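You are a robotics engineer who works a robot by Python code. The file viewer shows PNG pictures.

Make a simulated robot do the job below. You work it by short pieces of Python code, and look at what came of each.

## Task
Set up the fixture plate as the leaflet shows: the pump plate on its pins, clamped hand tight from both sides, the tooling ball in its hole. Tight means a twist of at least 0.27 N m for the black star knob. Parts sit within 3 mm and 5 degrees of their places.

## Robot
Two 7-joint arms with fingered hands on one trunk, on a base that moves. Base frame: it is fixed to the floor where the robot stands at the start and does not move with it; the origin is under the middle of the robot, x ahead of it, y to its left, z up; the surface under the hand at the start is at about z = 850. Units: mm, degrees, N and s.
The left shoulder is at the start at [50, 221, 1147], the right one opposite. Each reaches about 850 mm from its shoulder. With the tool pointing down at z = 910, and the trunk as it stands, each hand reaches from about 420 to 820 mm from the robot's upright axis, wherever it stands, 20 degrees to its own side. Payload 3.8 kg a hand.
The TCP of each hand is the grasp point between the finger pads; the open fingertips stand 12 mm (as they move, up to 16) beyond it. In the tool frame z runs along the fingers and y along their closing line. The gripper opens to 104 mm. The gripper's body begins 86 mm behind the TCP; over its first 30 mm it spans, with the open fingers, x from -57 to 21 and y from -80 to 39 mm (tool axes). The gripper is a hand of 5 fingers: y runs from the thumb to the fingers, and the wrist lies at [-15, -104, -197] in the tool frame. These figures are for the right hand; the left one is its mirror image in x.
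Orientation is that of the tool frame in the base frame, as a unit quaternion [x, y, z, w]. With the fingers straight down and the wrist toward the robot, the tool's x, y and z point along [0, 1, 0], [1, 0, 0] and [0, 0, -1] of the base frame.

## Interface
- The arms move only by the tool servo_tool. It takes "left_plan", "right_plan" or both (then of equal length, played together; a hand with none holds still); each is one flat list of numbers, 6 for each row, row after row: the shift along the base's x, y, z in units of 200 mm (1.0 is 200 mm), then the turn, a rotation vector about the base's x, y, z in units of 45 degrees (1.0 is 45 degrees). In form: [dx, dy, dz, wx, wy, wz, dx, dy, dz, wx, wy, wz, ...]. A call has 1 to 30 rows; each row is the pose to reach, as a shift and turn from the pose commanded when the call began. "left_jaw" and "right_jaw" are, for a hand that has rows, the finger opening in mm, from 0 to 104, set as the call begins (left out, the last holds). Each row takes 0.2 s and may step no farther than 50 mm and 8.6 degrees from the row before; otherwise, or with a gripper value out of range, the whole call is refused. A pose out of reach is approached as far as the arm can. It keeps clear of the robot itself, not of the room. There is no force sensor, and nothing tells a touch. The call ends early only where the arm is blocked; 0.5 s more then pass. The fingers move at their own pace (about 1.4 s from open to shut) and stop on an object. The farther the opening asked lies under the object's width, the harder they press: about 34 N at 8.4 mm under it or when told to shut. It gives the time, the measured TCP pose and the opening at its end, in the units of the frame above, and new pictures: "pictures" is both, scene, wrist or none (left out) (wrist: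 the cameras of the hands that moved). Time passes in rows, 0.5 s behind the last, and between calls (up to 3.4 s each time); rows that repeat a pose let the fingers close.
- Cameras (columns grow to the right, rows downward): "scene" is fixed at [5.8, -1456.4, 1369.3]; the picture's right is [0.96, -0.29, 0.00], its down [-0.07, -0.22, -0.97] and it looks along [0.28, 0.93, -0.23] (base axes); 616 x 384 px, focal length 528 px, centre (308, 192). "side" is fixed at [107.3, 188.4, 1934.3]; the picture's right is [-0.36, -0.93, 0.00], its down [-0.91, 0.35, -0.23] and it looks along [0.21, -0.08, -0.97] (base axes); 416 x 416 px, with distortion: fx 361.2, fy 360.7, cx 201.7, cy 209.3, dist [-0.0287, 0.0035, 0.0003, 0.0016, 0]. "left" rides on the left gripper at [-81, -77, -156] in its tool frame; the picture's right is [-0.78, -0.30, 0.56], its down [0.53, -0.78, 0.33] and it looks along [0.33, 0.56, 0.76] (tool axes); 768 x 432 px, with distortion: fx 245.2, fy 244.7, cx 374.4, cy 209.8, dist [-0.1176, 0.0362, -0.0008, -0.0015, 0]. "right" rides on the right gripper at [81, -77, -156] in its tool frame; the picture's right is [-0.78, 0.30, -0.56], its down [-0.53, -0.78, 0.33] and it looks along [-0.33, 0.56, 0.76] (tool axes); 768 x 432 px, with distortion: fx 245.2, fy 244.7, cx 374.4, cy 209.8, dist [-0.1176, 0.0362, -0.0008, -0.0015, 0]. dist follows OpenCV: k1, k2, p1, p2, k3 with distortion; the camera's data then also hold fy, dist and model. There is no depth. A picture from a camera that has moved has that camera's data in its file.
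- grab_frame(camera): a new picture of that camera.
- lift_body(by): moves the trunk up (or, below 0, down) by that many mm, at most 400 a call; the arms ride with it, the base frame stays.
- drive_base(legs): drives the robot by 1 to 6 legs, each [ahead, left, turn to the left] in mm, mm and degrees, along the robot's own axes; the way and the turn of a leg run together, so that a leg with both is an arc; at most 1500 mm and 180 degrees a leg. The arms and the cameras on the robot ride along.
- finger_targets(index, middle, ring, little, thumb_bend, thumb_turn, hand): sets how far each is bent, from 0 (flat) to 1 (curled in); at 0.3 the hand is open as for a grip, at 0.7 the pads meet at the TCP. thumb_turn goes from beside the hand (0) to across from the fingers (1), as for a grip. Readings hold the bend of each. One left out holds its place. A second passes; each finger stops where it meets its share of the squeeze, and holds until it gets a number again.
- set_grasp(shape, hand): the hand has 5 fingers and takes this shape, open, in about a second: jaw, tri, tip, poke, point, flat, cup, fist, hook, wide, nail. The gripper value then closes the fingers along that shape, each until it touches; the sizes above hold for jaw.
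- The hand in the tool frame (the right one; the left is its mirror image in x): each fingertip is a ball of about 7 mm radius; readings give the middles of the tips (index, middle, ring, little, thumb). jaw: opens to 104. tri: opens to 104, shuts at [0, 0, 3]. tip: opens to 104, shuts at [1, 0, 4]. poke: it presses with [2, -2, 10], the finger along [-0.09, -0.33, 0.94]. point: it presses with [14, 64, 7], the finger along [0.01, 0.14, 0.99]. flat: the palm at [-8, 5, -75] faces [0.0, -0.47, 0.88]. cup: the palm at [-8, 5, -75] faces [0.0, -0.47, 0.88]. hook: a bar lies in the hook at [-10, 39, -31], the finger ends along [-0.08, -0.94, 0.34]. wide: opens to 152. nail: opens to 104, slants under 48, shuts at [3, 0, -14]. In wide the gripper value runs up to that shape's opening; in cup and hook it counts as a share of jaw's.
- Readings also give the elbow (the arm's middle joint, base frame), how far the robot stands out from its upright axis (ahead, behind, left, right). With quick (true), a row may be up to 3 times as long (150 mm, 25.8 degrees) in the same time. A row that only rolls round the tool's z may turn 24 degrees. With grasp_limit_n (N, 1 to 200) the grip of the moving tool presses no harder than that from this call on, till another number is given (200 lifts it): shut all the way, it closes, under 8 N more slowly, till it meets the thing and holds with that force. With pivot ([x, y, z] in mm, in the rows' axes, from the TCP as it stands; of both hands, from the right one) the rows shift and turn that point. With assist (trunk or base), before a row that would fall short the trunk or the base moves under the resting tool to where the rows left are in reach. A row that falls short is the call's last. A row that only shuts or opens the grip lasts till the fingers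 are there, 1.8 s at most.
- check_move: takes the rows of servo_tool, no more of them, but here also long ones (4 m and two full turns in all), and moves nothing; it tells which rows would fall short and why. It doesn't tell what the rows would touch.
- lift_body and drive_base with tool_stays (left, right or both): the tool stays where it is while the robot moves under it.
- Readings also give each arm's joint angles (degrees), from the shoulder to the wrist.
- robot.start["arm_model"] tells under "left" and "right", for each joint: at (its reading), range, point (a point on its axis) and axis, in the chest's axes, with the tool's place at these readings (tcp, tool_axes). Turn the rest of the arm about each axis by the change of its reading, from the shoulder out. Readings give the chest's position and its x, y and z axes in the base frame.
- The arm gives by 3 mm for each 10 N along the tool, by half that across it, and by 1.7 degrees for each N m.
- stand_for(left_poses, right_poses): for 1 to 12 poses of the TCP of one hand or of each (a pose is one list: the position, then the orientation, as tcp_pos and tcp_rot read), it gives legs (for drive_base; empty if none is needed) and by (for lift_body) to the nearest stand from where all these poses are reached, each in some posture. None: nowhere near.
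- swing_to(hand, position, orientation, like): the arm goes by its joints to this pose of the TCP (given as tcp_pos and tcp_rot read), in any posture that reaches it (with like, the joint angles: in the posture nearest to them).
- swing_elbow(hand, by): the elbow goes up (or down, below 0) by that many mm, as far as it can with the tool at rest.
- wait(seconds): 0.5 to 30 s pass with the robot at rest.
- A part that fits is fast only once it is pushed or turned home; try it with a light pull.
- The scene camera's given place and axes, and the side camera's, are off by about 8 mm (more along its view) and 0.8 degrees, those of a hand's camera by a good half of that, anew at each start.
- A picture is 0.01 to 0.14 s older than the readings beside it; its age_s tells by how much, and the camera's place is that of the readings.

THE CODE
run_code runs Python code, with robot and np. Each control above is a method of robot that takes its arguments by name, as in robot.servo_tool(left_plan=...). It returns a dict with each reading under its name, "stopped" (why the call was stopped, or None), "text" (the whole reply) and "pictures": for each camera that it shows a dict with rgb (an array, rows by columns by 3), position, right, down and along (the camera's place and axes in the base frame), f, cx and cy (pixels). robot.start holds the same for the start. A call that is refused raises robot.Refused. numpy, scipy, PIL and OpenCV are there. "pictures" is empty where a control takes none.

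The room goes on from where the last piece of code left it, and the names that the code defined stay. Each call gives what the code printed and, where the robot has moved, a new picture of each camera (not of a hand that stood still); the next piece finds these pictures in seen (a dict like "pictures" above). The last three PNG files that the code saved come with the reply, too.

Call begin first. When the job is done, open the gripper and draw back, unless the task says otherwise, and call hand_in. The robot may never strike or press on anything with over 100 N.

Request:
begin()

```text
The code runs in /workdir/runs/start0.
clock: 0.0
left_tcp_pos: [427.1, 177.4, 1156.2]
left_tcp_rot: [0.707, 0.707, 0.001, 0.0]
left_opening: 103.7
left_shape: jaw
left_bend: [0.3, 0.3, 0.3, 0.3, 0.3, 0.97]
left_fingertips: [[-6.2, 58.0, 2.6], [10.2, 59.2, 4.2], [27.3, 59.8, 0.4], [42.7, 56.5, -18.4], [-0.1, -58.8, 1.4]]
left_joint angles: [89.6, 49.5, -39.3, 124.3, 72.6, -115.2, 58.1]
left_elbow: [256.5, 432.3, 1138.8]
right_tcp_pos: [463.8, -175.9, 1168.7]
right_tcp_rot: [0.707, 0.707, 0.0, 0.0]
right_opening: 103.7
right_shape: jaw
right_bend: [0.3, 0.3, 0.3, 0.3, 0.3, 0.97]
right_fingertips: [[6.0, 57.7, 2.6], [-11.6, 59.0, 4.3], [-27.8, 59.1, -0.2], [-42.8, 57.3, -19.0], [-0.5, -59.1, 1.8]]
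right_joint angles: [94.5, 47.9, -45.1, 115.8, -109.3, 111.4, -126.3]
right_elbow: [263.7, -424.6, 1155.4]
trunk travel left (down, up): [-225.0, 231.0]
robot x, y, heading: [1.3, 0.6, 0.1]
stands out: [541.0, 331.0, 509.0, 502.0]
chest position: [10.2, -0.6, 1152.0]
chest axes: [[0.99, 0.0, -0.1411], [0.0, 1.0, 0.0], [0.1411, 0.0, 0.99]]
at 0 s; pictures: scene, right, left, side
```

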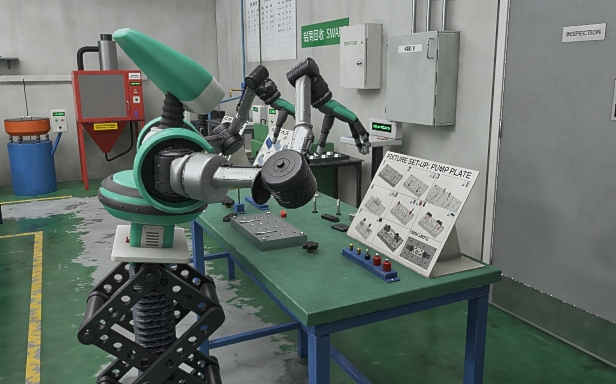

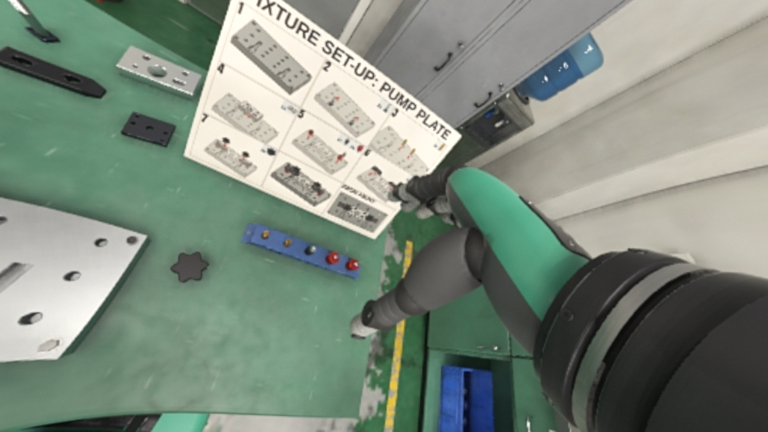

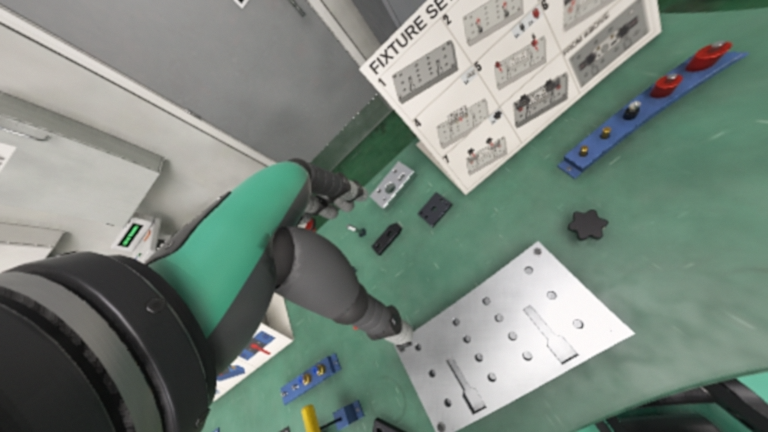

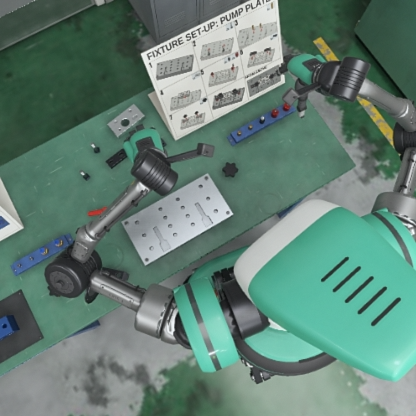

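```python
import numpy as np, cv2, json
from PIL import Image
s=robot.start
print({k:(v if k not in('pictures','text') else None) for k,v in s.items()})
for k,p in s['pictures'].items():
    print(k,{a:(b if a!='rgb' else b.shape) for a,b in p.items()})
def crop(rgb,box,sc,name):
    im=Image.fromarray(rgb).crop(box)
    im=im.resize((int(im.width*sc),int(im.height*sc)),Image.LANCZOS); im.save(name)
crop(s['pictures']['right']['rgb'],(150,0,480,290),4,'a.png')
crop(s['pictures']['side']['rgb'],(0,0,416,416),3,'b.png')
crop(s['pictures']['scene']['rgb'],(190,100,520,330),4,'c.png')
```

```text
{'stopped': None, 'text': None, 'clock': 0.0, 'left_tcp_pos': [427.1, 177.4, 1156.2], 'left_tcp_rot': [0.707, 0.707, 0.001, 0.0], 'left_opening': 103.7, 'left_shape': 'jaw', 'left_bend': [0.3, 0.3, 0.3, 0.3, 0.3, 0.97], 'left_fingertips': [[-6.2, 58.0, 2.6], [10.2, 59.2, 4.2], [27.3, 59.8, 0.4], [42.7, 56.5, -18.4], [-0.1, -58.8, 1.4]], 'left_joint angles': [89.6, 49.5, -39.3, 124.3, 72.6, -115.2, 58.1], 'left_elbow': [256.5, 432.3, 1138.8], 'right_tcp_pos': [463.8, -175.9, 1168.7], 'right_tcp_rot': [0.707, 0.707, 0.0, 0.0], 'right_opening': 103.7, 'right_shape': 'jaw', 'right_bend': [0.3, 0.3, 0.3, 0.3, 0.3, 0.97], 'right_fingertips': [[6.0, 57.7, 2.6], [-11.6, 59.0, 4.3], [-27.8, 59.1, -0.2], [-42.8, 57.3, -19.0], [-0.5, -59.1, 1.8]], 'right_joint angles': [94.5, 47.9, -45.1, 115.8, -109.3, 111.4, -126.3], 'right_elbow': [263.7, -424.6, 1155.4], 'trunk travel left (down, up)': [-225.0, 231.0], 'robot x, y, heading': [1.3, 0.6, 0.1], 'stands out': [541.0, 331.0, 509.0, 502.0], 'chest position': [10.2, -0.6, 1152.0], 'chest axes': [[0.99, 0.0, -0.1411], [0.0, 1.0, 0.0], [0.1411, 0.0, 0.99]], 'pictures': None, 'arm_model': {'left': {'at': [89.56, 49.53, -39.27, 124.34, 72.61, -115.17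, 58.11], 'range': [[-66.0, 170.0], [-23.0, 147.0], [-147.0, 147.0], [2.0, 144.0], [-164.0, 164.0], [-115.0, 115.0], [-172.0, 172.0]], 'point': [[39.7, 152.1, 0.2], [39.7, 221.1, 0.2], [96.5, 287.7, -0.2], [243.6, 431.1, 21.6], [271.4, 362.2, 101.4], [279.5, 190.8, 243.9], [318.5, 190.8, 205.1]], 'axis': [[0.0, -1.0, 0.0], [0.0075, 0.0, 1.0], [-0.649, -0.7607, 0.0049], [0.5841, -0.5024, -0.6374], [-0.0363, 0.7684, -0.6389], [-0.5992, -0.5284, -0.6014], [-0.7084, 0.0, 0.7058]], 'slides': [False, False, False, False, False, False, False], 'tcp': [410.7, 175.8, 63.3], 'tool_axes': [[-0.0001, 1.0, -0.0001], [0.99, 0.0001, 0.141], [0.141, -0.0001, -0.99]]}, 'right': {'at': [94.49, 47.9, -45.12, 115.85, -109.33, 111.37, -126.25], 'range': [[-66.0, 170.0], [-23.0, 147.0], [-147.0, 147.0], [2.0, 144.0], [-164.0, 164.0], [-115.0, 115.0], [-172.0, 172.0]], 'point': [[39.7, -152.1, 0.2], [39.7, -221.1, 0.2], [98.2, -286.1, 4.8], [248.7, -423.7, 37.6], [286.2, -358.5, 116.6], [315.3, -191.1, 261.0], [354.3, -191.0, 222.1]], 'axis': [[0.0, -1.0, 0.0], [0.0786, 0.0, -0.9969], [0.6683, -0.742, 0.0527], [-0.5776, -0.4731, 0.6652], [0.1304, 0.751, 0.6473], [-0.5692, 0.5913, -0.5713], [0.7084, 0.0001, -0.7058]], 'slides': [False, False, False, False, False, False, False], 'tcp': [446.5, -176.0, 80.4], 'tool_axes': [[-0.0001, 1.0, 0.0001], [0.99, 0.0001, 0.141], [0.141, 0.0001, -0.99]]}}}
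scene {'position': array([    5.8, -1456.4,  1369.3]), 'right': array([ 0.9566, -0.2912,  0.    ]), 'down': array([-0.066 , -0.2169, -0.974 ]), 'along': array([ 0.2837,  0.9317, -0.2267]), 'f': 527.5, 'cx': 308.0, 'cy': 192.0, 'age_s': 0.108, 'rgb': (384, 616, 3)}
right {'position': array([ 387. ,  -94.6, 1324.8]), 'right': array([ 0.2961, -0.7756,  0.5574]), 'down': array([-0.7767, -0.5352, -0.3322]), 'along': array([ 0.556 , -0.3347, -0.7608]), 'f': 245.2, 'cx': 374.4, 'cy': 209.8, 'fy': 244.7, 'dist': array([-0.1176,  0.0362, -0.0008, -0.0015,  0.    ]), 'model': 'radial', 'age_s': 0.098, 'rgb': (432, 768, 3)}
left {'position': array([ 350.8,   94.9, 1313.3]), 'right': array([-0.2957, -0.7761, -0.5569]), 'down': array([-0.777 ,  0.5346, -0.3324]), 'along': array([ 0.5557,  0.3344, -0.7611]), 'f': 245.2, 'cx': 374.4, 'cy': 209.8, 'fy': 244.7, 'dist': array([-0.1176,  0.0362, -0.0008, -0.0015,  0.    ]), 'model': 'radial', 'age_s': 0.096, 'rgb': (432, 768, 3)}
side {'position': array([ 107.3,  188.4, 1934.3]), 'right': array([-0.3608, -0.9327,  0.    ]), 'down': array([-0.9084,  0.3514, -0.2263]), 'along': array([ 0.2111, -0.0817, -0.974 ]), 'f': 361.2, 'cx': 201.7, 'cy': 209.3, 'fy': 360.7, 'dist': array([-0.0287,  0.0035,  0.0003,  0.0016,  0.    ]), 'model': 'radial', 'age_s': 0.115, 'rgb': (416, 416, 3)}
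at 0 s; pictures: a.png, b.png, c.png
```

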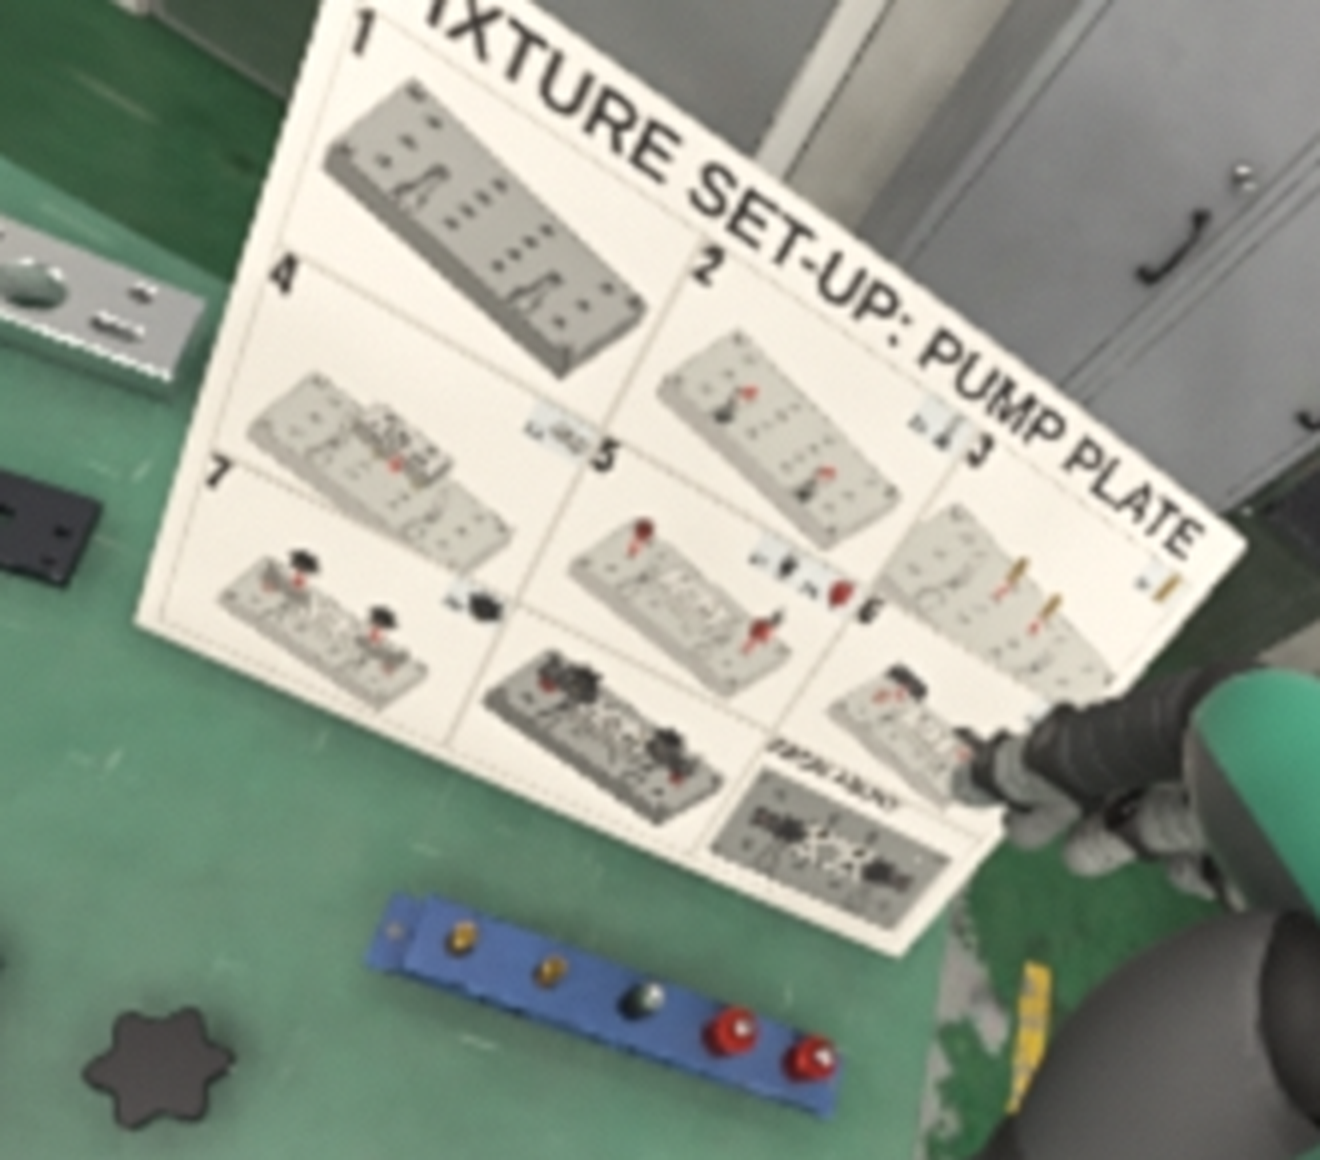

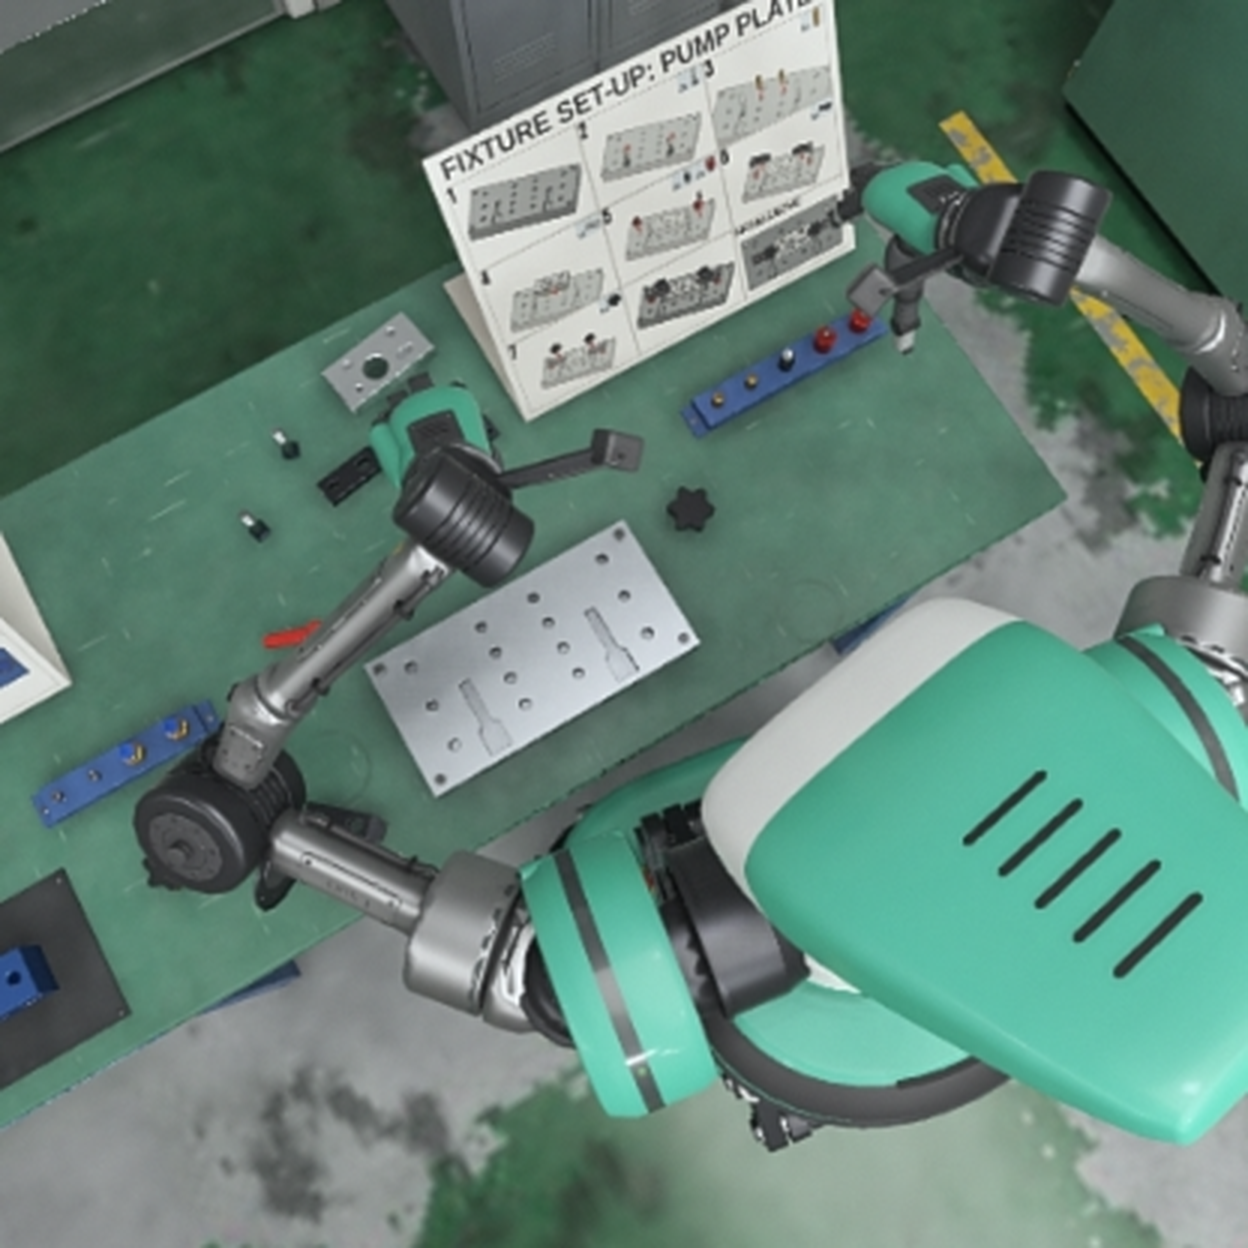

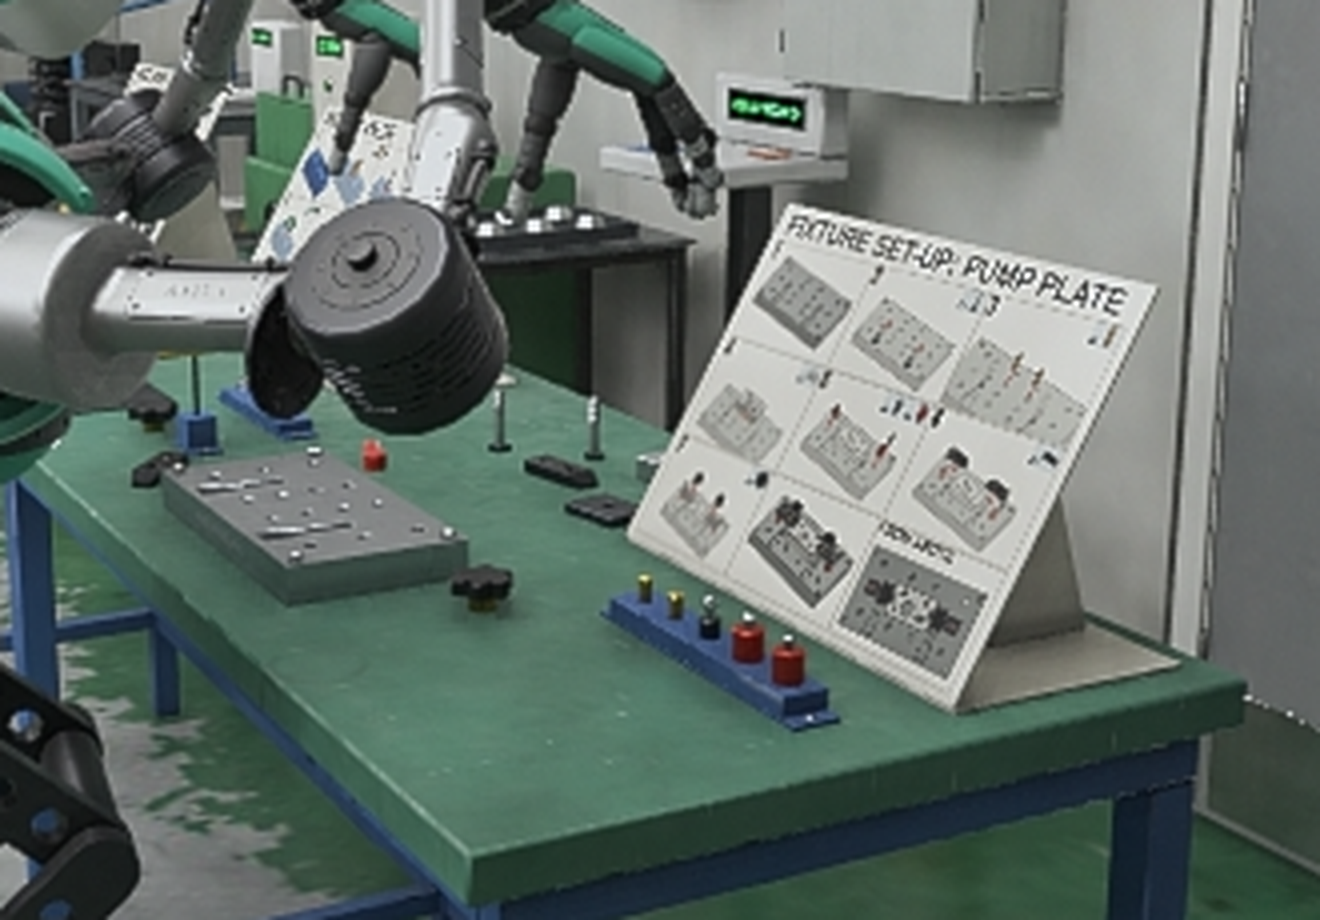

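```python
from scipy.spatial.transform import Rotation as Rot
import pickle, os
def K_of(p):
    return np.array([[p['f'],0,p['cx']],[0,p.get('fy',p['f']),p['cy']],[0,0,1.]])
def D_of(p): return np.array(p.get('dist',np.zeros(5)),float)
def Rc(p):
    M=np.array([p['right'],p['down'],p['along']],float)
    u,_,vt=np.linalg.svd(M); return u@vt
def proj(p,X):
    X=np.asarray(X,float); sh=X.shape[:-1]; X=X.reshape(-1,3)
    c=(X-np.array(p['position']))@Rc(p).T
    z=np.where(c[:,2]>1e-3,c[:,2],1e-3)
    x=c[:,0]/z;y=c[:,1]/z
    k1,k2,p1,p2,k3=D_of(p); r2=x*x+y*y
    rad=1+k1*r2+k2*r2*r2+k3*r2**3
    xd=x*rad+2*p1*x*y+p2*(r2+2*x*x); yd=y*rad+p1*(r2+2*y*y)+2*p2*x*y
    K=K_of(p)
    uv=np.stack([K[0,0]*xd+K[0,2],K[1,1]*yd+K[1,2]],1)
    uv[c[:,2]<=1e-3]=-1e4
    return uv.reshape(sh+(2,))
def ray(p,uv):
    K=K_of(p); k1,k2,p1,p2,k3=D_of(p)
    xd=(uv[0]-K[0,2])/K[0,0]; yd=(uv[1]-K[1,2])/K[1,1]; x,y=xd,yd
    for i in range(60):
        r2=x*x+y*y; rad=1+k1*r2+k2*r2*r2+k3*r2**3
        x=(xd-2*p1*x*y-p2*(r2+2*x*x))/rad; y=(yd-p1*(r2+2*y*y)-2*p2*x*y)/rad
    d=Rc(p).T@np.array([x,y,1.]); return d/np.linalg.norm(d)
def onz(p,uv,z):
    d=ray(p,uv); o=np.array(p['position']); return o+d*(z-o[2])/d[2]
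def tri(obs):
    A=np.zeros((3,3));b=np.zeros(3)
    for p,uv in obs:
        d=ray(p,uv);M=np.eye(3)-np.outer(d,d);A+=M;b+=M@np.array(p['position'])
    X=np.linalg.solve(A,b)
    return X,[np.round(proj(p,X)-np.array(uv),1) for p,uv in obs]
def ortho(p,xr,yr,z,res=0.5,name=None,grid=None):
    # picture up = +x, picture left = +y
    xs=np.arange(xr[1],xr[0],-res); ys=np.arange(yr[1],yr[0],-res)
    Y,X=np.meshgrid(ys,xs); P=np.stack([X,Y,np.full_like(X,z)],-1)
    uv=proj(p,P).astype(np.float32)
    im=cv2.remap(p['rgb'],uv[...,0],uv[...,1],cv2.INTER_CUBIC)
    if grid:
        im=im.copy()
        for x in np.arange(np.ceil(xr[0]/grid)*grid,xr[1],grid):
            r=int(round((xr[1]-x)/res)); cv2.line(im,(0,r),(12,r),(255,255,0),1); cv2.putText(im,str(int(x)),(14,r+4),0,0.4,(255,255,0),1)
            for y in np.arange(np.ceil(yr[0]/grid)*grid,yr[1],grid):
                c=int(round((yr[1]-y)/res)); cv2.drawMarker(im,(c,r),(255,255,0),cv2.MARKER_CROSS,5,1)
        for y in np.arange(np.ceil(yr[0]/grid)*grid,yr[1],grid):
            c=int(round((yr[1]-y)/res)); cv2.line(im,(c,0),(c,12),(255,255,0),1); cv2.putText(im,str(int(y)),(c-12,24),0,0.4,(255,255,0),1)
    if name: Image.fromarray(im).save(name)
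    return im
P0=s['pictures']
ortho(P0['side'],(150,850),(-400,800),850,1,'a.png',50)
ortho(P0['left'],(150,850),(-400,800),850,1,'b.png',50)
ortho(P0['right'],(150,850),(-400,800),850,1,'c.png',50)
```

```text
at 0 s; pictures: a.png, b.png, c.png
```

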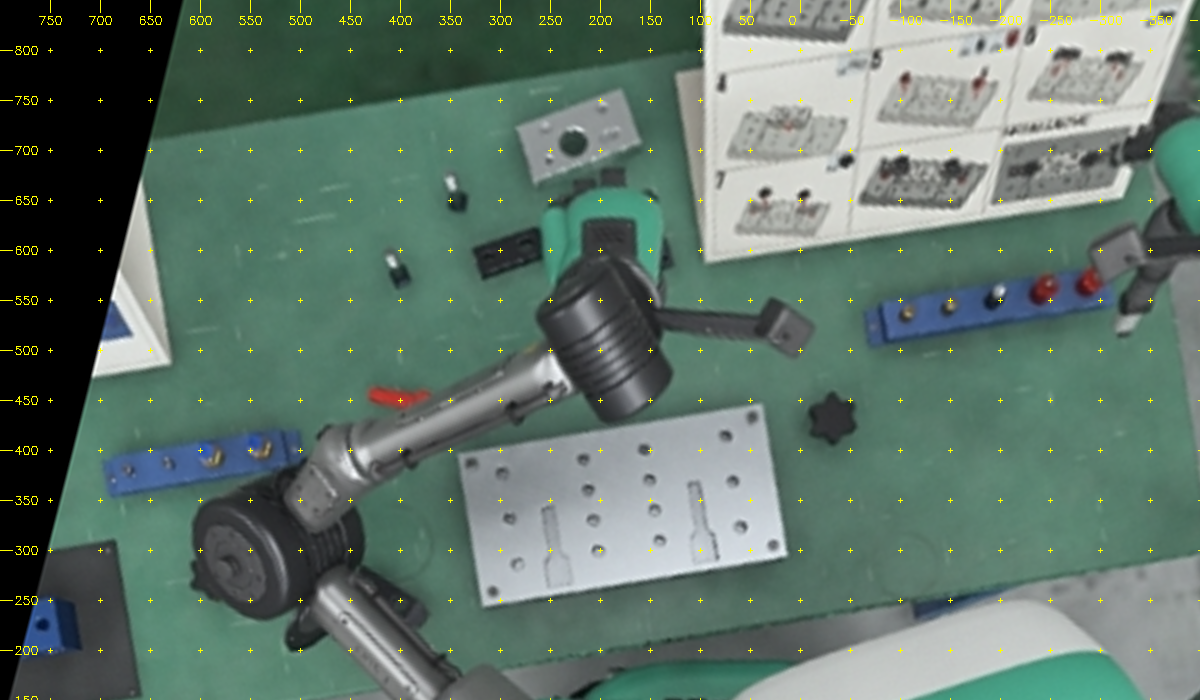

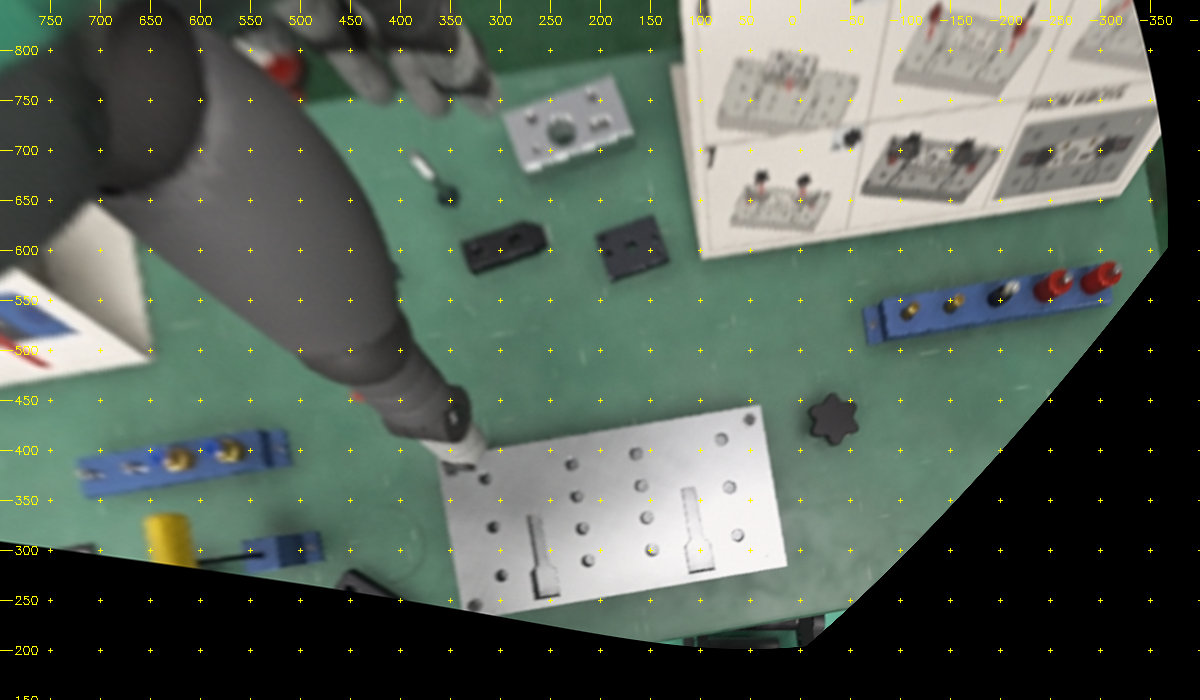

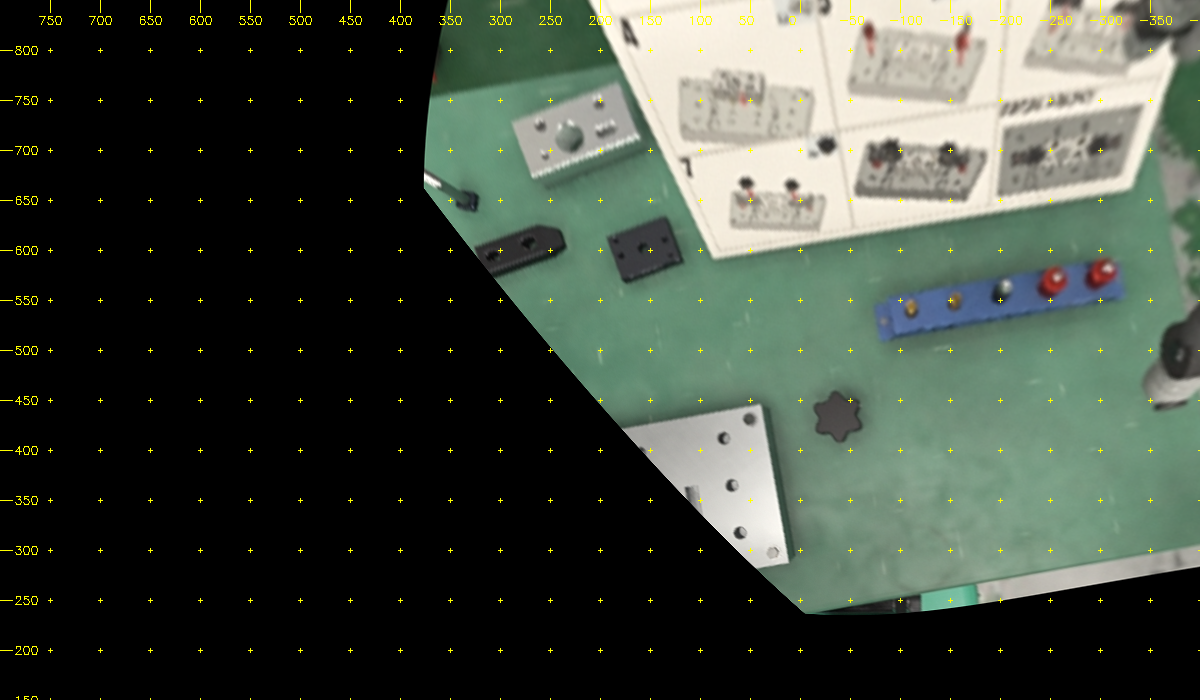

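```python
# leaflet corners
print('BL',tri([(P0['side'],(176,139.5)),(P0['left'],(466,194)),(P0['right'],(184,156)),(P0['scene'],(347,234))]))
print('BR',tri([(P0['side'],(285,82.5)),(P0['left'],(661,31)),(P0['right'],(375,239)),(P0['scene'],(428,277))]))
print('TL',tri([(P0['side'],(140.5,53.5)),(P0['left'],(360,69)),(P0['scene'],(387.5,151))]))
print('TR',tri([(P0['right'],(461.5,136)),(P0['scene'],(479.5,171))]))
class S: pass
st=S(); st.last=s; st.cmd={}
def Rq(q): return Rot.from_quat(q)
def sync(h,r=None):
    r=r or st.last
    st.cmd[h]=(np.array(r[h+'_tcp_pos'],float),Rq(r[h+'_tcp_rot']))
sync('left');sync('right')
R0=Rot.from_matrix(np.array([[0,1,0],[1,0,0],[0,0,-1.]]).T)
def Rz(a): return Rot.from_euler('z',a,degrees=True)
def Ry(a): return Rot.from_euler('y',a,degrees=True)
def Rx(a): return Rot.from_euler('x',a,degrees=True)
CAMP={'right':np.array([81,-77,-156.]),'left':np.array([-81,-77,-156.])}
def camR(h):
    p=P0[h]; R=Rq(s[h+'_tcp_rot'])
    return R.inv().apply(np.array(p['position'])-np.array(s[h+'_tcp_pos'])), R.inv().as_matrix()@Rc(p).T
for h in('left','right'): print(camR(h))
def rows_for(h,way,step=40,ang=7.5,start=None):
    p0,r0=st.cmd[h]; rows=[]; pp,rp=p0,r0
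    for w in way:
        p=np.array(w[0],float) if w[0] is not None else pp; r=w[1] if w[1] is not None else rp
        stp=w[2] if len(w)>2 else step
        dv=(r*rp.inv()).as_rotvec()
        n=max(1,int(np.ceil(np.linalg.norm(p-pp)/stp-1e-6)),int(np.ceil(np.degrees(np.linalg.norm(dv))/ang-1e-6)))
        for i in range(1,n+1):
            rows.append((pp+(p-pp)*i/n,Rot.from_rotvec(dv*i/n)*rp))
        pp,rp=p,r
    return rows
def flat(h,rows):
    p0,r0=st.cmd[h]; out=[]
    for p,r in rows: out+=list((p-p0)/200)+list(np.degrees((r*r0.inv()).as_rotvec())/45)
    return [float(x) for x in out]
def rep(h,r=None):
    r=r or st.last
    p,R=st.cmd[h]; m=np.array(r[h+'_tcp_pos']); e=np.degrees((Rq(r[h+'_tcp_rot'])*R.inv()).as_rotvec())
    print(h,'t=%.0f'%r['clock'],'pos',m,'err',np.round(m-p,1),'rot err',np.round(e,1),'open',r[h+'_opening'],'stopped',r['stopped'])
def play(h,rows,jaw=None,pics=None,quiet=False,**kw):
    for i in range(0,len(rows),30):
        ch=rows[i:i+30]; a={h+'_plan':flat(h,ch)}
        if jaw is not None and i==0: a[h+'_jaw']=float(jaw)
        if pics and i+30>=len(rows): a['pictures']=pics
        r=robot.servo_tool(**a,**kw); st.last=r; st.cmd[h]=ch[-1]
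        if r['stopped']:
            rep(h); print(r['text']); sync(h); return r
    if not quiet: rep(h)
    return r
def go(h,p=None,R=None,jaw=None,step=40,ang=7.5,**kw):
    return play(h,rows_for(h,[(p,R)],step,ang),jaw,**kw)
def path(h,way,jaw=None,step=40,ang=7.5,**kw):
    return play(h,rows_for(h,way,step,ang),jaw,**kw)
def chk(h,way):
    rows=rows_for(h,way,150,25)
    r=robot.check_move(**{h+'_plan':flat(h,rows[:30])}); print(r['text']); return r
def grab(c):
    return robot.grab_frame(camera=c)['pictures'][c]
```

```text
BL (array([600.2285126 ,  91.72993241, 837.7330745 ]), [array([-1.1, -1.5]), array([ 1.6, -2.2]), array([ 0.4, -1.9]), array([-3.1,  1.5])])
BR (array([ 662.97170304, -330.42141702,  844.52978171]), [array([ 0.2, -2.7]), array([ 2.2, -3.7]), array([-1.9, -0. ]), array([-2.9,  2. ])])
TL (array([ 751.71380656,  116.70810514, 1104.787104  ]), [array([-1.2, -3.6]), array([2.5, 0.9]), array([-2. ,  0.7])])
TR (array([ 815.42782546, -308.51997253, 1112.07588191]), [array([ 1. , -0.8]), array([-0.4,  0.8])])
(array([ -82.27763487,  -76.07763487, -157.32429651]), array([[-0.77691583,  0.53411712,  0.3333477 ],
       [-0.29651455, -0.77746299,  0.55464441],
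       [ 0.55541058,  0.33206958,  0.7623968 ]]))
(array([  81.3,  -76.8, -156.1]), array([[-0.77561588, -0.53519888, -0.33463736],
       [ 0.29604931, -0.77667674,  0.55599285],
       [-0.55747181,  0.33216772,  0.76084807]]))
at 0 s; pictures: none, as the robot has not moved
```

```python
LBL=np.array([600,92,840.]);LBR=np.array([663,-330,842.]);LTL=np.array([752,116,1107.])
Lu=(LBR-LBL)/np.linalg.norm(LBR-LBL); Lv=LTL-LBL; Lv-=Lu*(Lv@Lu); Lv/=np.linalg.norm(Lv); Ln=np.cross(Lu,Lv)
print(Lu,Lv,Ln)
import itertools
def handpts(h,shut=False):
    pts=[[6,66,10],[-11,66,11],[-28,67,7],[-50,64,-12],[0,-67,9],[24,74,-40],[-58,74,-40],[-58,41,-129],[24,41,-129]]
    if shut: pts=[[6,14,11],[-11,14,11],[-28,15,7],[-49,17,-5],[0,-15,10],[24,55,-40],[-58,55,-40],[-58,41,-129],[24,41,-129]]
    pts=np.array(pts,float)
    if h=='left': pts[:,0]*=-1
    return pts
def leafpose(h,u,v,R,clear=30):
    L=LBL+Lu*u+Lv*v
    for d in range(120,400,5):
        cam=L+Ln*d; tcp=cam-R.apply(CAMP[h]); pts=tcp+R.apply(handpts(h,True))
        if ((pts-LBL)@Ln).min()>clear and pts[:,2].min()>930: break
    al=R.apply(camR(h)[1][:,2])
    return tcp,d,np.degrees(np.arccos(al@-Ln))
for yaw,pit in[(0,0),(20,0),(35,0),(20,15),(35,15)]:
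    R=Rz(yaw)*Ry(-pit)*R0
    print(yaw,pit,[leafpose('right',u,v,R) for u,v in[(215,200),(215,100)]])
R=Rz(25)*Ry(-5)*R0
t,d,a=leafpose('right',300,200,R); print(t,d,a)
chk('right',[(t,R)])
```

```text
[ 0.14765116 -0.98902839  0.00468734] [0.49325382 0.0777436  0.86640441] [-0.85726297 -0.12561357  0.49932096]
0 0 [(array([ 640.22948293, -210.58703026,  955.65624803]), 195, np.float64(35.46160427420204)), (array([ 466.6009699 , -236.57535757,  941.41734685]), 340, np.float64(35.46160427420204))]
20 0 [(array([ 637.57155713, -183.13498853,  970.63587698]), 225, np.float64(24.45344570469194)), (array([ 489.66093331, -205.35490881,  941.41734685]), 340, np.float64(24.45344570469194))]
35 0 [(array([ 629.90073301, -158.05363861,  980.62229627]), 245, np.float64(19.86255937409399)), (array([ 499.13536865, -177.76128755,  941.41734685]), 340, np.float64(19.86255937409399))]
20 15 [(array([ 668.76057415, -170.85109151,  998.37711937]), 230, np.float64(12.441114677524721)), (array([ 563.713099  , -186.79033343,  944.19254101]), 295, np.float64(12.441114677524721))]
35 15 [(array([ 660.82540985, -136.39994677, 1005.86693384]), 245, np.float64(6.528275405241995)), (array([ 568.63687931, -150.45498518,  944.19254101]), 295, np.float64(6.528275405241995))]
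[ 657.56396442 -253.92609875  983.33212967] 235 17.79000738732084
right hand would fall short: row 2 (row 2: joint 7 at its end (1 is at the shoulder); short by 21.0 mm and 2.0 degrees; another posture of the arm reaches the last pose; with assist the robot looks for a place from which the rows are in reach)
right fingertips at the last pose, as now bent (base frame): [[708.0, -224.0, 986.0], [717.0, -239.0, 985.0], [723.0, -255.0, 989.0], [726.0, -270.0, 1007.0], [605.0, -279.0, 976.0]]
at 0 s; pictures: scene, side
```

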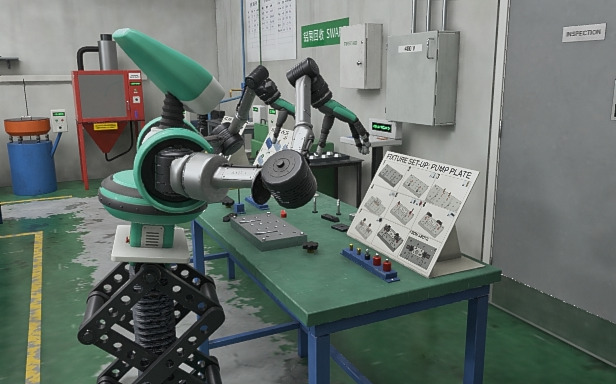

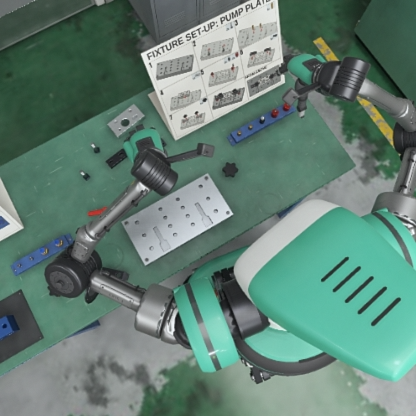

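```python
from scipy.optimize import least_squares
AM=s['arm_model']
def rodr(a,t):
    a=a/np.linalg.norm(a);K=np.array([[0,-a[2],a[1]],[a[2],0,-a[0]],[-a[1],a[0],0]]); return np.eye(3)+np.sin(t)*K+(1-np.cos(t))*K@K
def chest(r=None):
    r=r or st.last
    return np.array(r['chest position'],float),np.array(r['chest axes'],float).T
def fk(h,q,ch=None,allp=False):
    m=AM[h]; R=np.eye(3);t=np.zeros(3); pts=[]
    for i in range(7):
        p=np.array(m['point'][i]); pts.append(R@p+t)
        Ri=rodr(np.array(m['axis'][i],float),np.radians(q[i]-m['at'][i]))
        t=t+R@(p-Ri@p); R=R@Ri
    cp,cR=ch or chest()
    pos=cp+cR@(R@np.array(m['tcp'])+t); Rm=cR@R@np.array(m['tool_axes']).T
    if allp: return pos,Rm,cp+np.array(pts)@cR.T
    return pos,Rm
def ik(h,p,R,q0=None,ch=None,w=0.02):
    m=AM[h]; rg=np.array(m['range']); q0=np.array(st.last[h+'_joint angles'] if q0 is None else q0,float)
    lo,hi=rg[:,0]+1,rg[:,1]-1; Rm=R.as_matrix(); mid=(lo+hi)/2; half=(hi-lo)/2
    def f(q):
        pp,RR=fk(h,q,ch)
        return np.r_[pp-p,300*cv2.Rodrigues(RR@Rm.T)[0].ravel(),w*50*((q-mid)/half)**3]
    r=least_squares(f,np.clip(q0,lo+.1,hi-.1),bounds=(lo,hi),max_nfev=80)
    e=f(r.x); return r.x,np.linalg.norm(e[:6]),np.min(np.minimum(r.x-lo,hi-r.x))+1
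def ikall(h,p,R,ch=None,n=12):
    rg=np.array(AM[h]['range']); rs=np.random.RandomState(0); out=[]
    for i in range(n):
        q0=np.array(AM[h]['at']); 
        if i: q0[4:]=rs.uniform(rg[4:,0],rg[4:,1]); q0[:4]+=rs.uniform(-30,30,4)
        q,e,mg=ik(h,p,R,q0,ch)
        if e<2 and not any(np.abs(q-o[0]).max()<10 for o in out): out.append((q,mg))
    return out
np.set_printoptions(precision=1,suppress=True,linewidth=160)
for h in('left','right'): print(fk(h,s[h+'_joint angles'],allp=True))
for q,mg in ikall('right',t,R): print(q,mg,fk('right',q,allp=True)[2][3])
for h in('left','right'):
  for yaw in(-90,-45,0,45,90):
    print(h,yaw)
    for q,mg in ikall(h,np.array([450,(1 if h=='left' else -1)*50,900]),Rz(yaw)*R0): print('   ',q,round(mg),fk(h,q,allp=True)[2][3])
```

```text
(array([ 425.8,  175.2, 1156.8]), array([[-0.,  1., -0.],
       [ 1.,  0.,  0.],
       [ 0., -0., -1.]]), array([[  49.5,  151.5, 1146.6],
       [  49.5,  220.5, 1146.6],
       [ 105.7,  287.1, 1138.2],
       [ 254.5,  430.4, 1139.1],
       [ 293.3,  361.5, 1214.2],
       [ 321.4,  190.1, 1354.2],
       [ 354.6,  190.1, 1310.2]]))
(array([ 463.6, -176.8, 1168.7]), array([[-0.,  1., -0.],
       [ 1.,  0.,  0.],
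       [ 0., -0., -1.]]), array([[  49.5, -152.7, 1146.6],
       [  49.5, -221.7, 1146.6],
       [ 108.1, -286.7, 1142.9],
       [ 261.7, -424.3, 1154.2],
       [ 310. , -359.2, 1227.1],
       [ 359.3, -191.9, 1366.1],
       [ 392.4, -191.8, 1322.1]]))
[ 133.6   42.3 -141.9   79.7  -52.3   29.8  171. ] 1.0000000000000284 [ 248.9 -404.7 1260.1]
[ 94.7  53.  -81.   79.7  85.7 -53.8   1.7] 61.20213818466048 [ 248.4 -437.4 1139.4]
[134.5 -15.3 143.9  79.7 -89.5 -50.8 -87.4] 3.127154956835625 [ 294.  -161.5 1297.5]
[ 68.1  42.3 -38.1  79.7  63.5 -71.7  -3.8] 43.302022661571016 [ 258.9 -404.7 1052.7]
[ 74.9  47.3 -50.5  79.7  70.7 -66.   -1.2] 49.03570038932297 [ 254.5 -420.6 1079.4]
[ 58.4   4.6  11.1  79.7  18.5 -94.8 -29.9] 20.234904860808484 [ 291.8 -251.   983.5]
[ 72.7 -21.4  46.7  79.7 160.3  94.5 123.6] 1.6287930881553407 [ 311.  -135.4 1045. ]
left -90
    [ 63.7  41.6 -56.7 105.5  89.3 -74.3 -36.8] 39 [ 252.3  395.9 1027.2]
    [ 71.4  44.7 -66.2 105.4 -85.5  68.5 143. ] 29 [ 257.4  406.5 1055.4]
    [ 74.   45.4 -69.4 105.4  96.1 -66.6 -37.2] 39 [ 258.9  409.1 1064.6]
    [ 82.9  47.1 -80.  105.4 -78.4  61.  141.8] 30 [ 263.2  414.6 1093.8]
left -45
    [ 57.3  45.3 -55.3 122.5  55.1 -71.9  20.4] 22 [ 228.9  411.1 1013.8]
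    [  96.2   52.   -96.8  122.5 -115.2   51.2 -146.2] 22 [ 252.3  432.4 1136.5]
    [ 84.2  52.  -84.  122.5  62.5 -57.2  30.2] 22 [ 247.1  432.6 1100.8]
    [ 102.8   51.2 -103.8  122.5   66.   -47.8   35.9] 22 [ 254.6  430.2 1156.6]
    [ 70.4  50.  -69.5 122.5  59.3 -64.2  25.7] 22 [ 239.3  426.4 1058.7]
    [ -43.6  144.5   39.8  122.5 -109.9   23.5 -127.6] 2 [ 258.9  374.6 1282.8]
left 0
    [ 93.1  40.7 -94.3 125.5  45.4 -84.   88.5] 19 [ 289.1  388.4 1123.5]
    [ 105.9   38.8 -106.5  125.5 -129.7   77.3  -85.3] 19 [ 293.6  381.6 1171.5]
    [  46.    27.1  -49.6  125.5   18.4 -104.    57.3] 11 [230.6 333.5 945.2]
    [ 78.9  40.2 -80.7 125.5  39.5 -90.6  81.3] 19 [ 279.6  386.6 1071.8]
    [  16.4  -13.7  -24.4  125.5  -23.3 -102.    11.2] 9 [116.8 139.7 872.6]
left 45
    [ 111.8   20.4 -110.8  112.2   70.1  -97.1  136.3] 18 [ 327.3  296.3 1203.3]
    [ 122.2   15.6 -120.3  112.2 -101.9   87.6  -41. ] 27 [ 318.7  274.5 1250.4]
    [  21.6  -20.5  -30.8  112.2  127.8  114.  -131.7] 1 [136.8 104.2 891.6]
    [  21.6  -20.5  -30.8  112.2  -52.2 -114.    48.3] 1 [136.7 104.2 891.6]
left 90
    [ 116.8    6.9 -118.4   91.4  100.9 -100.9  166.5] 6 [ 331.5  230.  1227.3]
    [ 106.8   11.1 -107.4   91.4  -89.4  110.5  -12.5] 5 [ 339.5  249.2 1182. ]
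    [ 119.1    5.7 -120.9   91.4  -76.6   98.6  -14. ] 16 [ 328.6  224.1 1237.2]
right -90
    [ 118.9    5.5 -120.8   91.2  -76.6   98.7  -14. ] 16 [ 328.8 -224.4 1236.7]
    [ 116.     7.1 -117.5   91.2  100.2 -101.7  166.6] 5 [ 332.6 -231.9 1223.5]
right -45
    [ 117.1   17.9 -115.8  112.  -105.7   92.4  -42.1] 23 [ 324.1 -286.3 1227.8]
    [  21.6  -20.6  -30.9  112.   127.7  114.  -131.5] 1 [ 136.7 -104.8  891.9]
    [ 112.4   19.9 -111.4  112.    70.7  -96.6  136.6] 18 [ 327.4 -295.1 1206.2]
    [  21.6  -20.6  -30.9  112.   -52.3 -114.    48.4] 1 [ 136.8 -104.7  892. ]
right 0
    [ 105.9   38.6 -106.5  125.4 -129.7   77.3  -85.2] 19 [ 294.3 -381.7 1171.7]
    [ 92.8  40.4 -93.9 125.4  45.3 -84.3  88.5] 19 [ 289.7 -388.5 1122.1]
    [  20.    -6.4  -27.2  125.4  163.   104.6 -161.5] 1 [ 135.  -176.   869.6]
    [  51.1   30.3  -54.4  125.4   22.7 -102.4   62.2] 13 [ 242.3 -348.2  965. ]
    [ 79.8  40.  -81.6 125.4  39.9 -90.3  81.9] 19 [ 281.1 -387.1 1074.7]
    [  15.3  -16.1  -23.8  125.4  -25.4 -101.1    9.1] 7 [ 111.3 -129.3  875. ]
right 45
    [  97.2   51.7  -97.8  122.4 -115.1   50.7 -145.7] 22 [ 253.4 -432.7 1139.3]
    [ 78.   51.2 -77.6 122.4  61.  -60.4  28.4] 22 [ 244.7 -431.1 1082. ]
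    [ 66.8  48.8 -65.6 122.4  58.1 -66.3  24.5] 22 [ 237.6 -423.6 1046.5]
    [ 101.2   51.2 -102.1  122.4   65.7  -48.7   35.6] 22 [ 254.9 -431.3 1151.6]
    [ -43.3  145.1   39.5  122.4 -110.1   23.1 -126.9] 2 [ 259.4 -373.5 1284.7]
right 90
    [ 73.   45.  -68.2 105.4 -84.6  67.3 143. ] 29 [ 258.8 -408.7 1060.9]
    [ 74.1  45.3 -69.5 105.4  96.1 -66.6 -37. ] 39 [ 259.5 -409.6 1064.5]
    [ 62.3  40.7 -55.  105.4  88.2 -75.4 -36.7] 39 [ 251.8 -393.7 1021.6]
    [ 85.2  47.2 -82.7 105.4 -77.1  59.6 141.6] 30 [ 264.7 -415.9 1101. ]
at 0 s; pictures: none, as the robot has not moved
```

```python
R=Rz(5)*R0
t=np.array([600,-230,1010.])
print(((t+R.apply(handpts('right',True))-LBL)@Ln).min())
r=chk('right',[(t,R)])
go('right',None,None,jaw=5)
go('right',t,R)
def leafview(p,ur=(0,428),vr=(0,310),res=0.33,name=None):
    us=np.arange(ur[0],ur[1],res); vs=np.arange(vr[1],vr[0],-res)
    U,V=np.meshgrid(us,vs); P=LBL+U[...,None]*Lu+V[...,None]*Lv
    uv=proj(p,P).astype(np.float32)
    im=cv2.remap(p['rgb'],uv[...,0],uv[...,1],cv2.INTER_LANCZOS4)
    if name: Image.fromarray(im).save(name)
    return im
LP=[grab('right')]
leafview(LP[0],(-10,440),(-10,320),0.33,'a.png')
print(st.last['right_joint angles'])
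```

```text
96.52270448320459
every row is in reach
right fingertips at the last pose, as now bent (base frame): [[658.0, -219.0, 1007.0], [660.0, -236.0, 1006.0], [662.0, -253.0, 1010.0], [661.0, -268.0, 1029.0], [542.0, -235.0, 1008.0]]
right t=2 pos [ 463.8 -175.9 1168.8] err [0.  0.  0.1] rot err [0. 0. 0.] open 5.1 stopped None
right t=4 pos [ 600.9 -228.2 1008.5] err [ 0.9  1.8 -1.5] rot err [-0.2  0.2 -0.2] open 4.9 stopped None
[79.2, 51.5, -56.0, 97.7, -120.8, 79.7, -145.8]
at 4 s; pictures: scene, right, side, a.png
```

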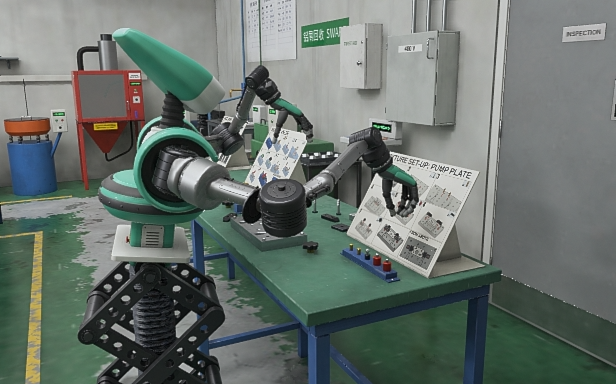

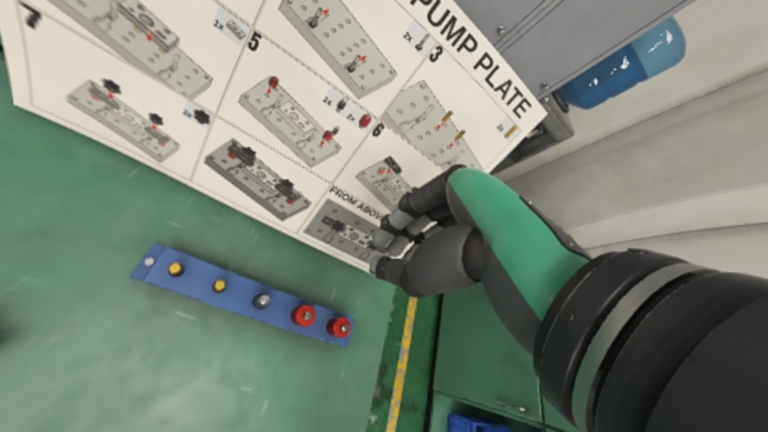

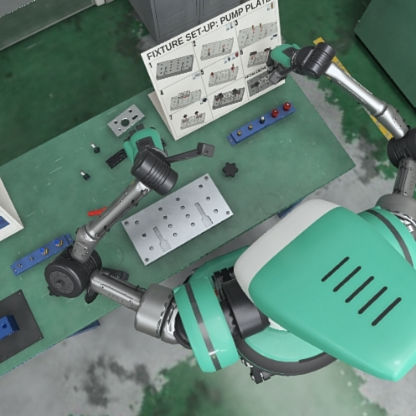

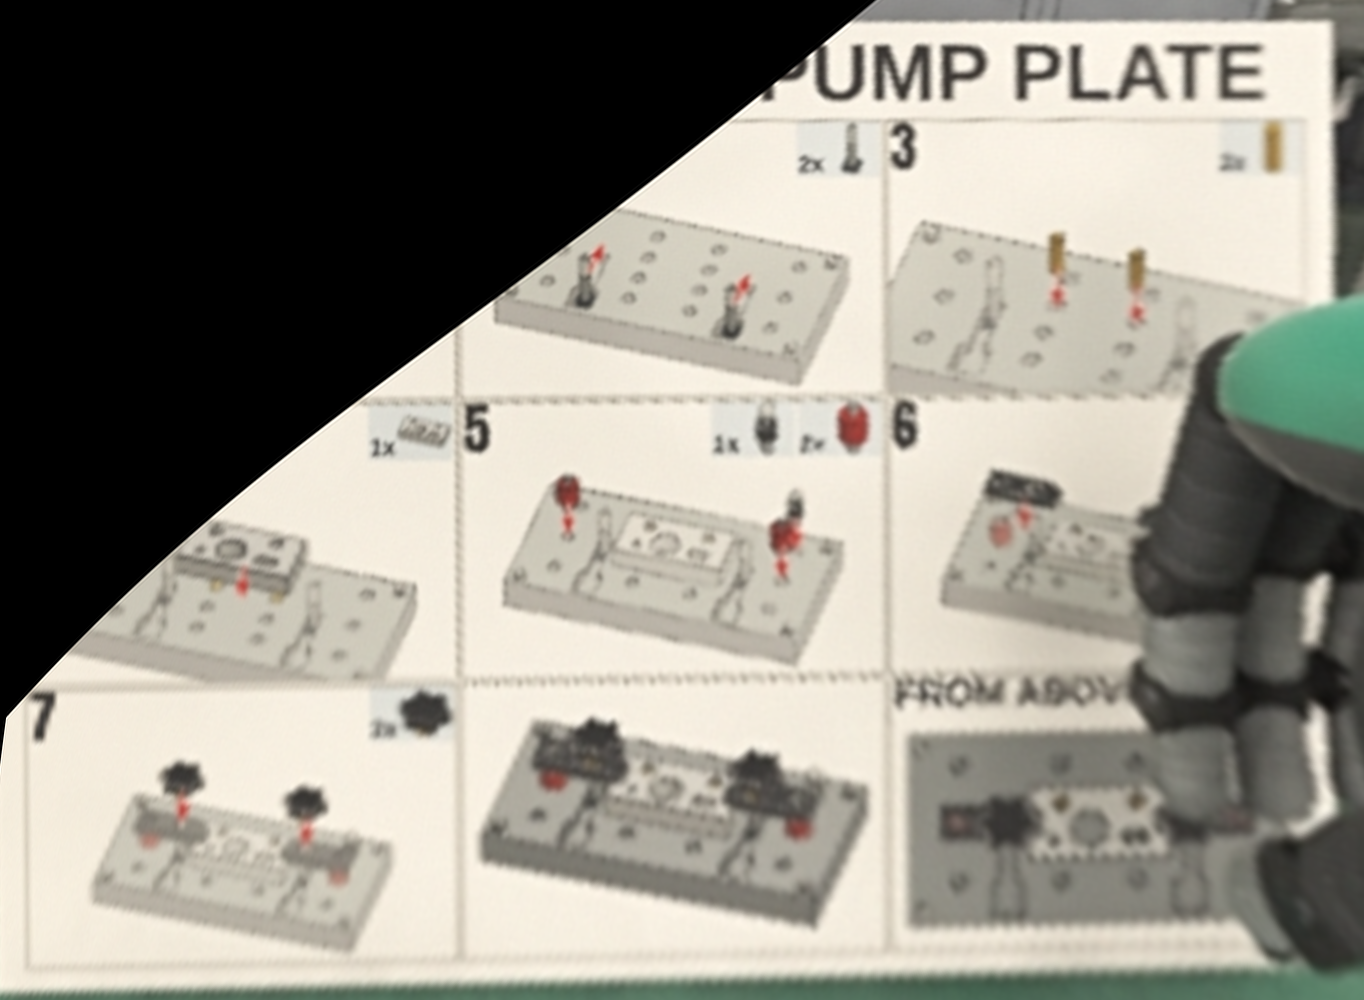

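```python
R=Rz(0)*Ry(-8)*R0
t=np.array([675,-345,970.])
print(((t+R.apply(handpts('right',True))-LBL)@Ln).min())
r=chk('right',[(t,R)])
if 'every row' in r['text']:
    go('right',t,R)
    LP.append(grab('right'))
    leafview(LP[-1],(135,440),(-10,300),0.25,'a.png')
print(st.last['right_joint angles'])
```

```text
34.177642236932094
every row is in reach
right fingertips at the last pose, as now bent (base frame): [[686.0, -339.0, 968.0], [686.0, -356.0, 968.0], [686.0, -373.0, 971.0], [686.0, -388.0, 984.0], [665.0, -345.0, 966.0]]
right t=6 pos [ 673.6 -346.7  972.8] err [-1.4 -1.7  2.8] rot err [0.2 0.2 0.1] open 4.9 stopped None
[74.9, 54.2, -54.9, 79.8, -121.9, 60.7, -157.9]
at 6 s; pictures: scene, right, side, a.png
```

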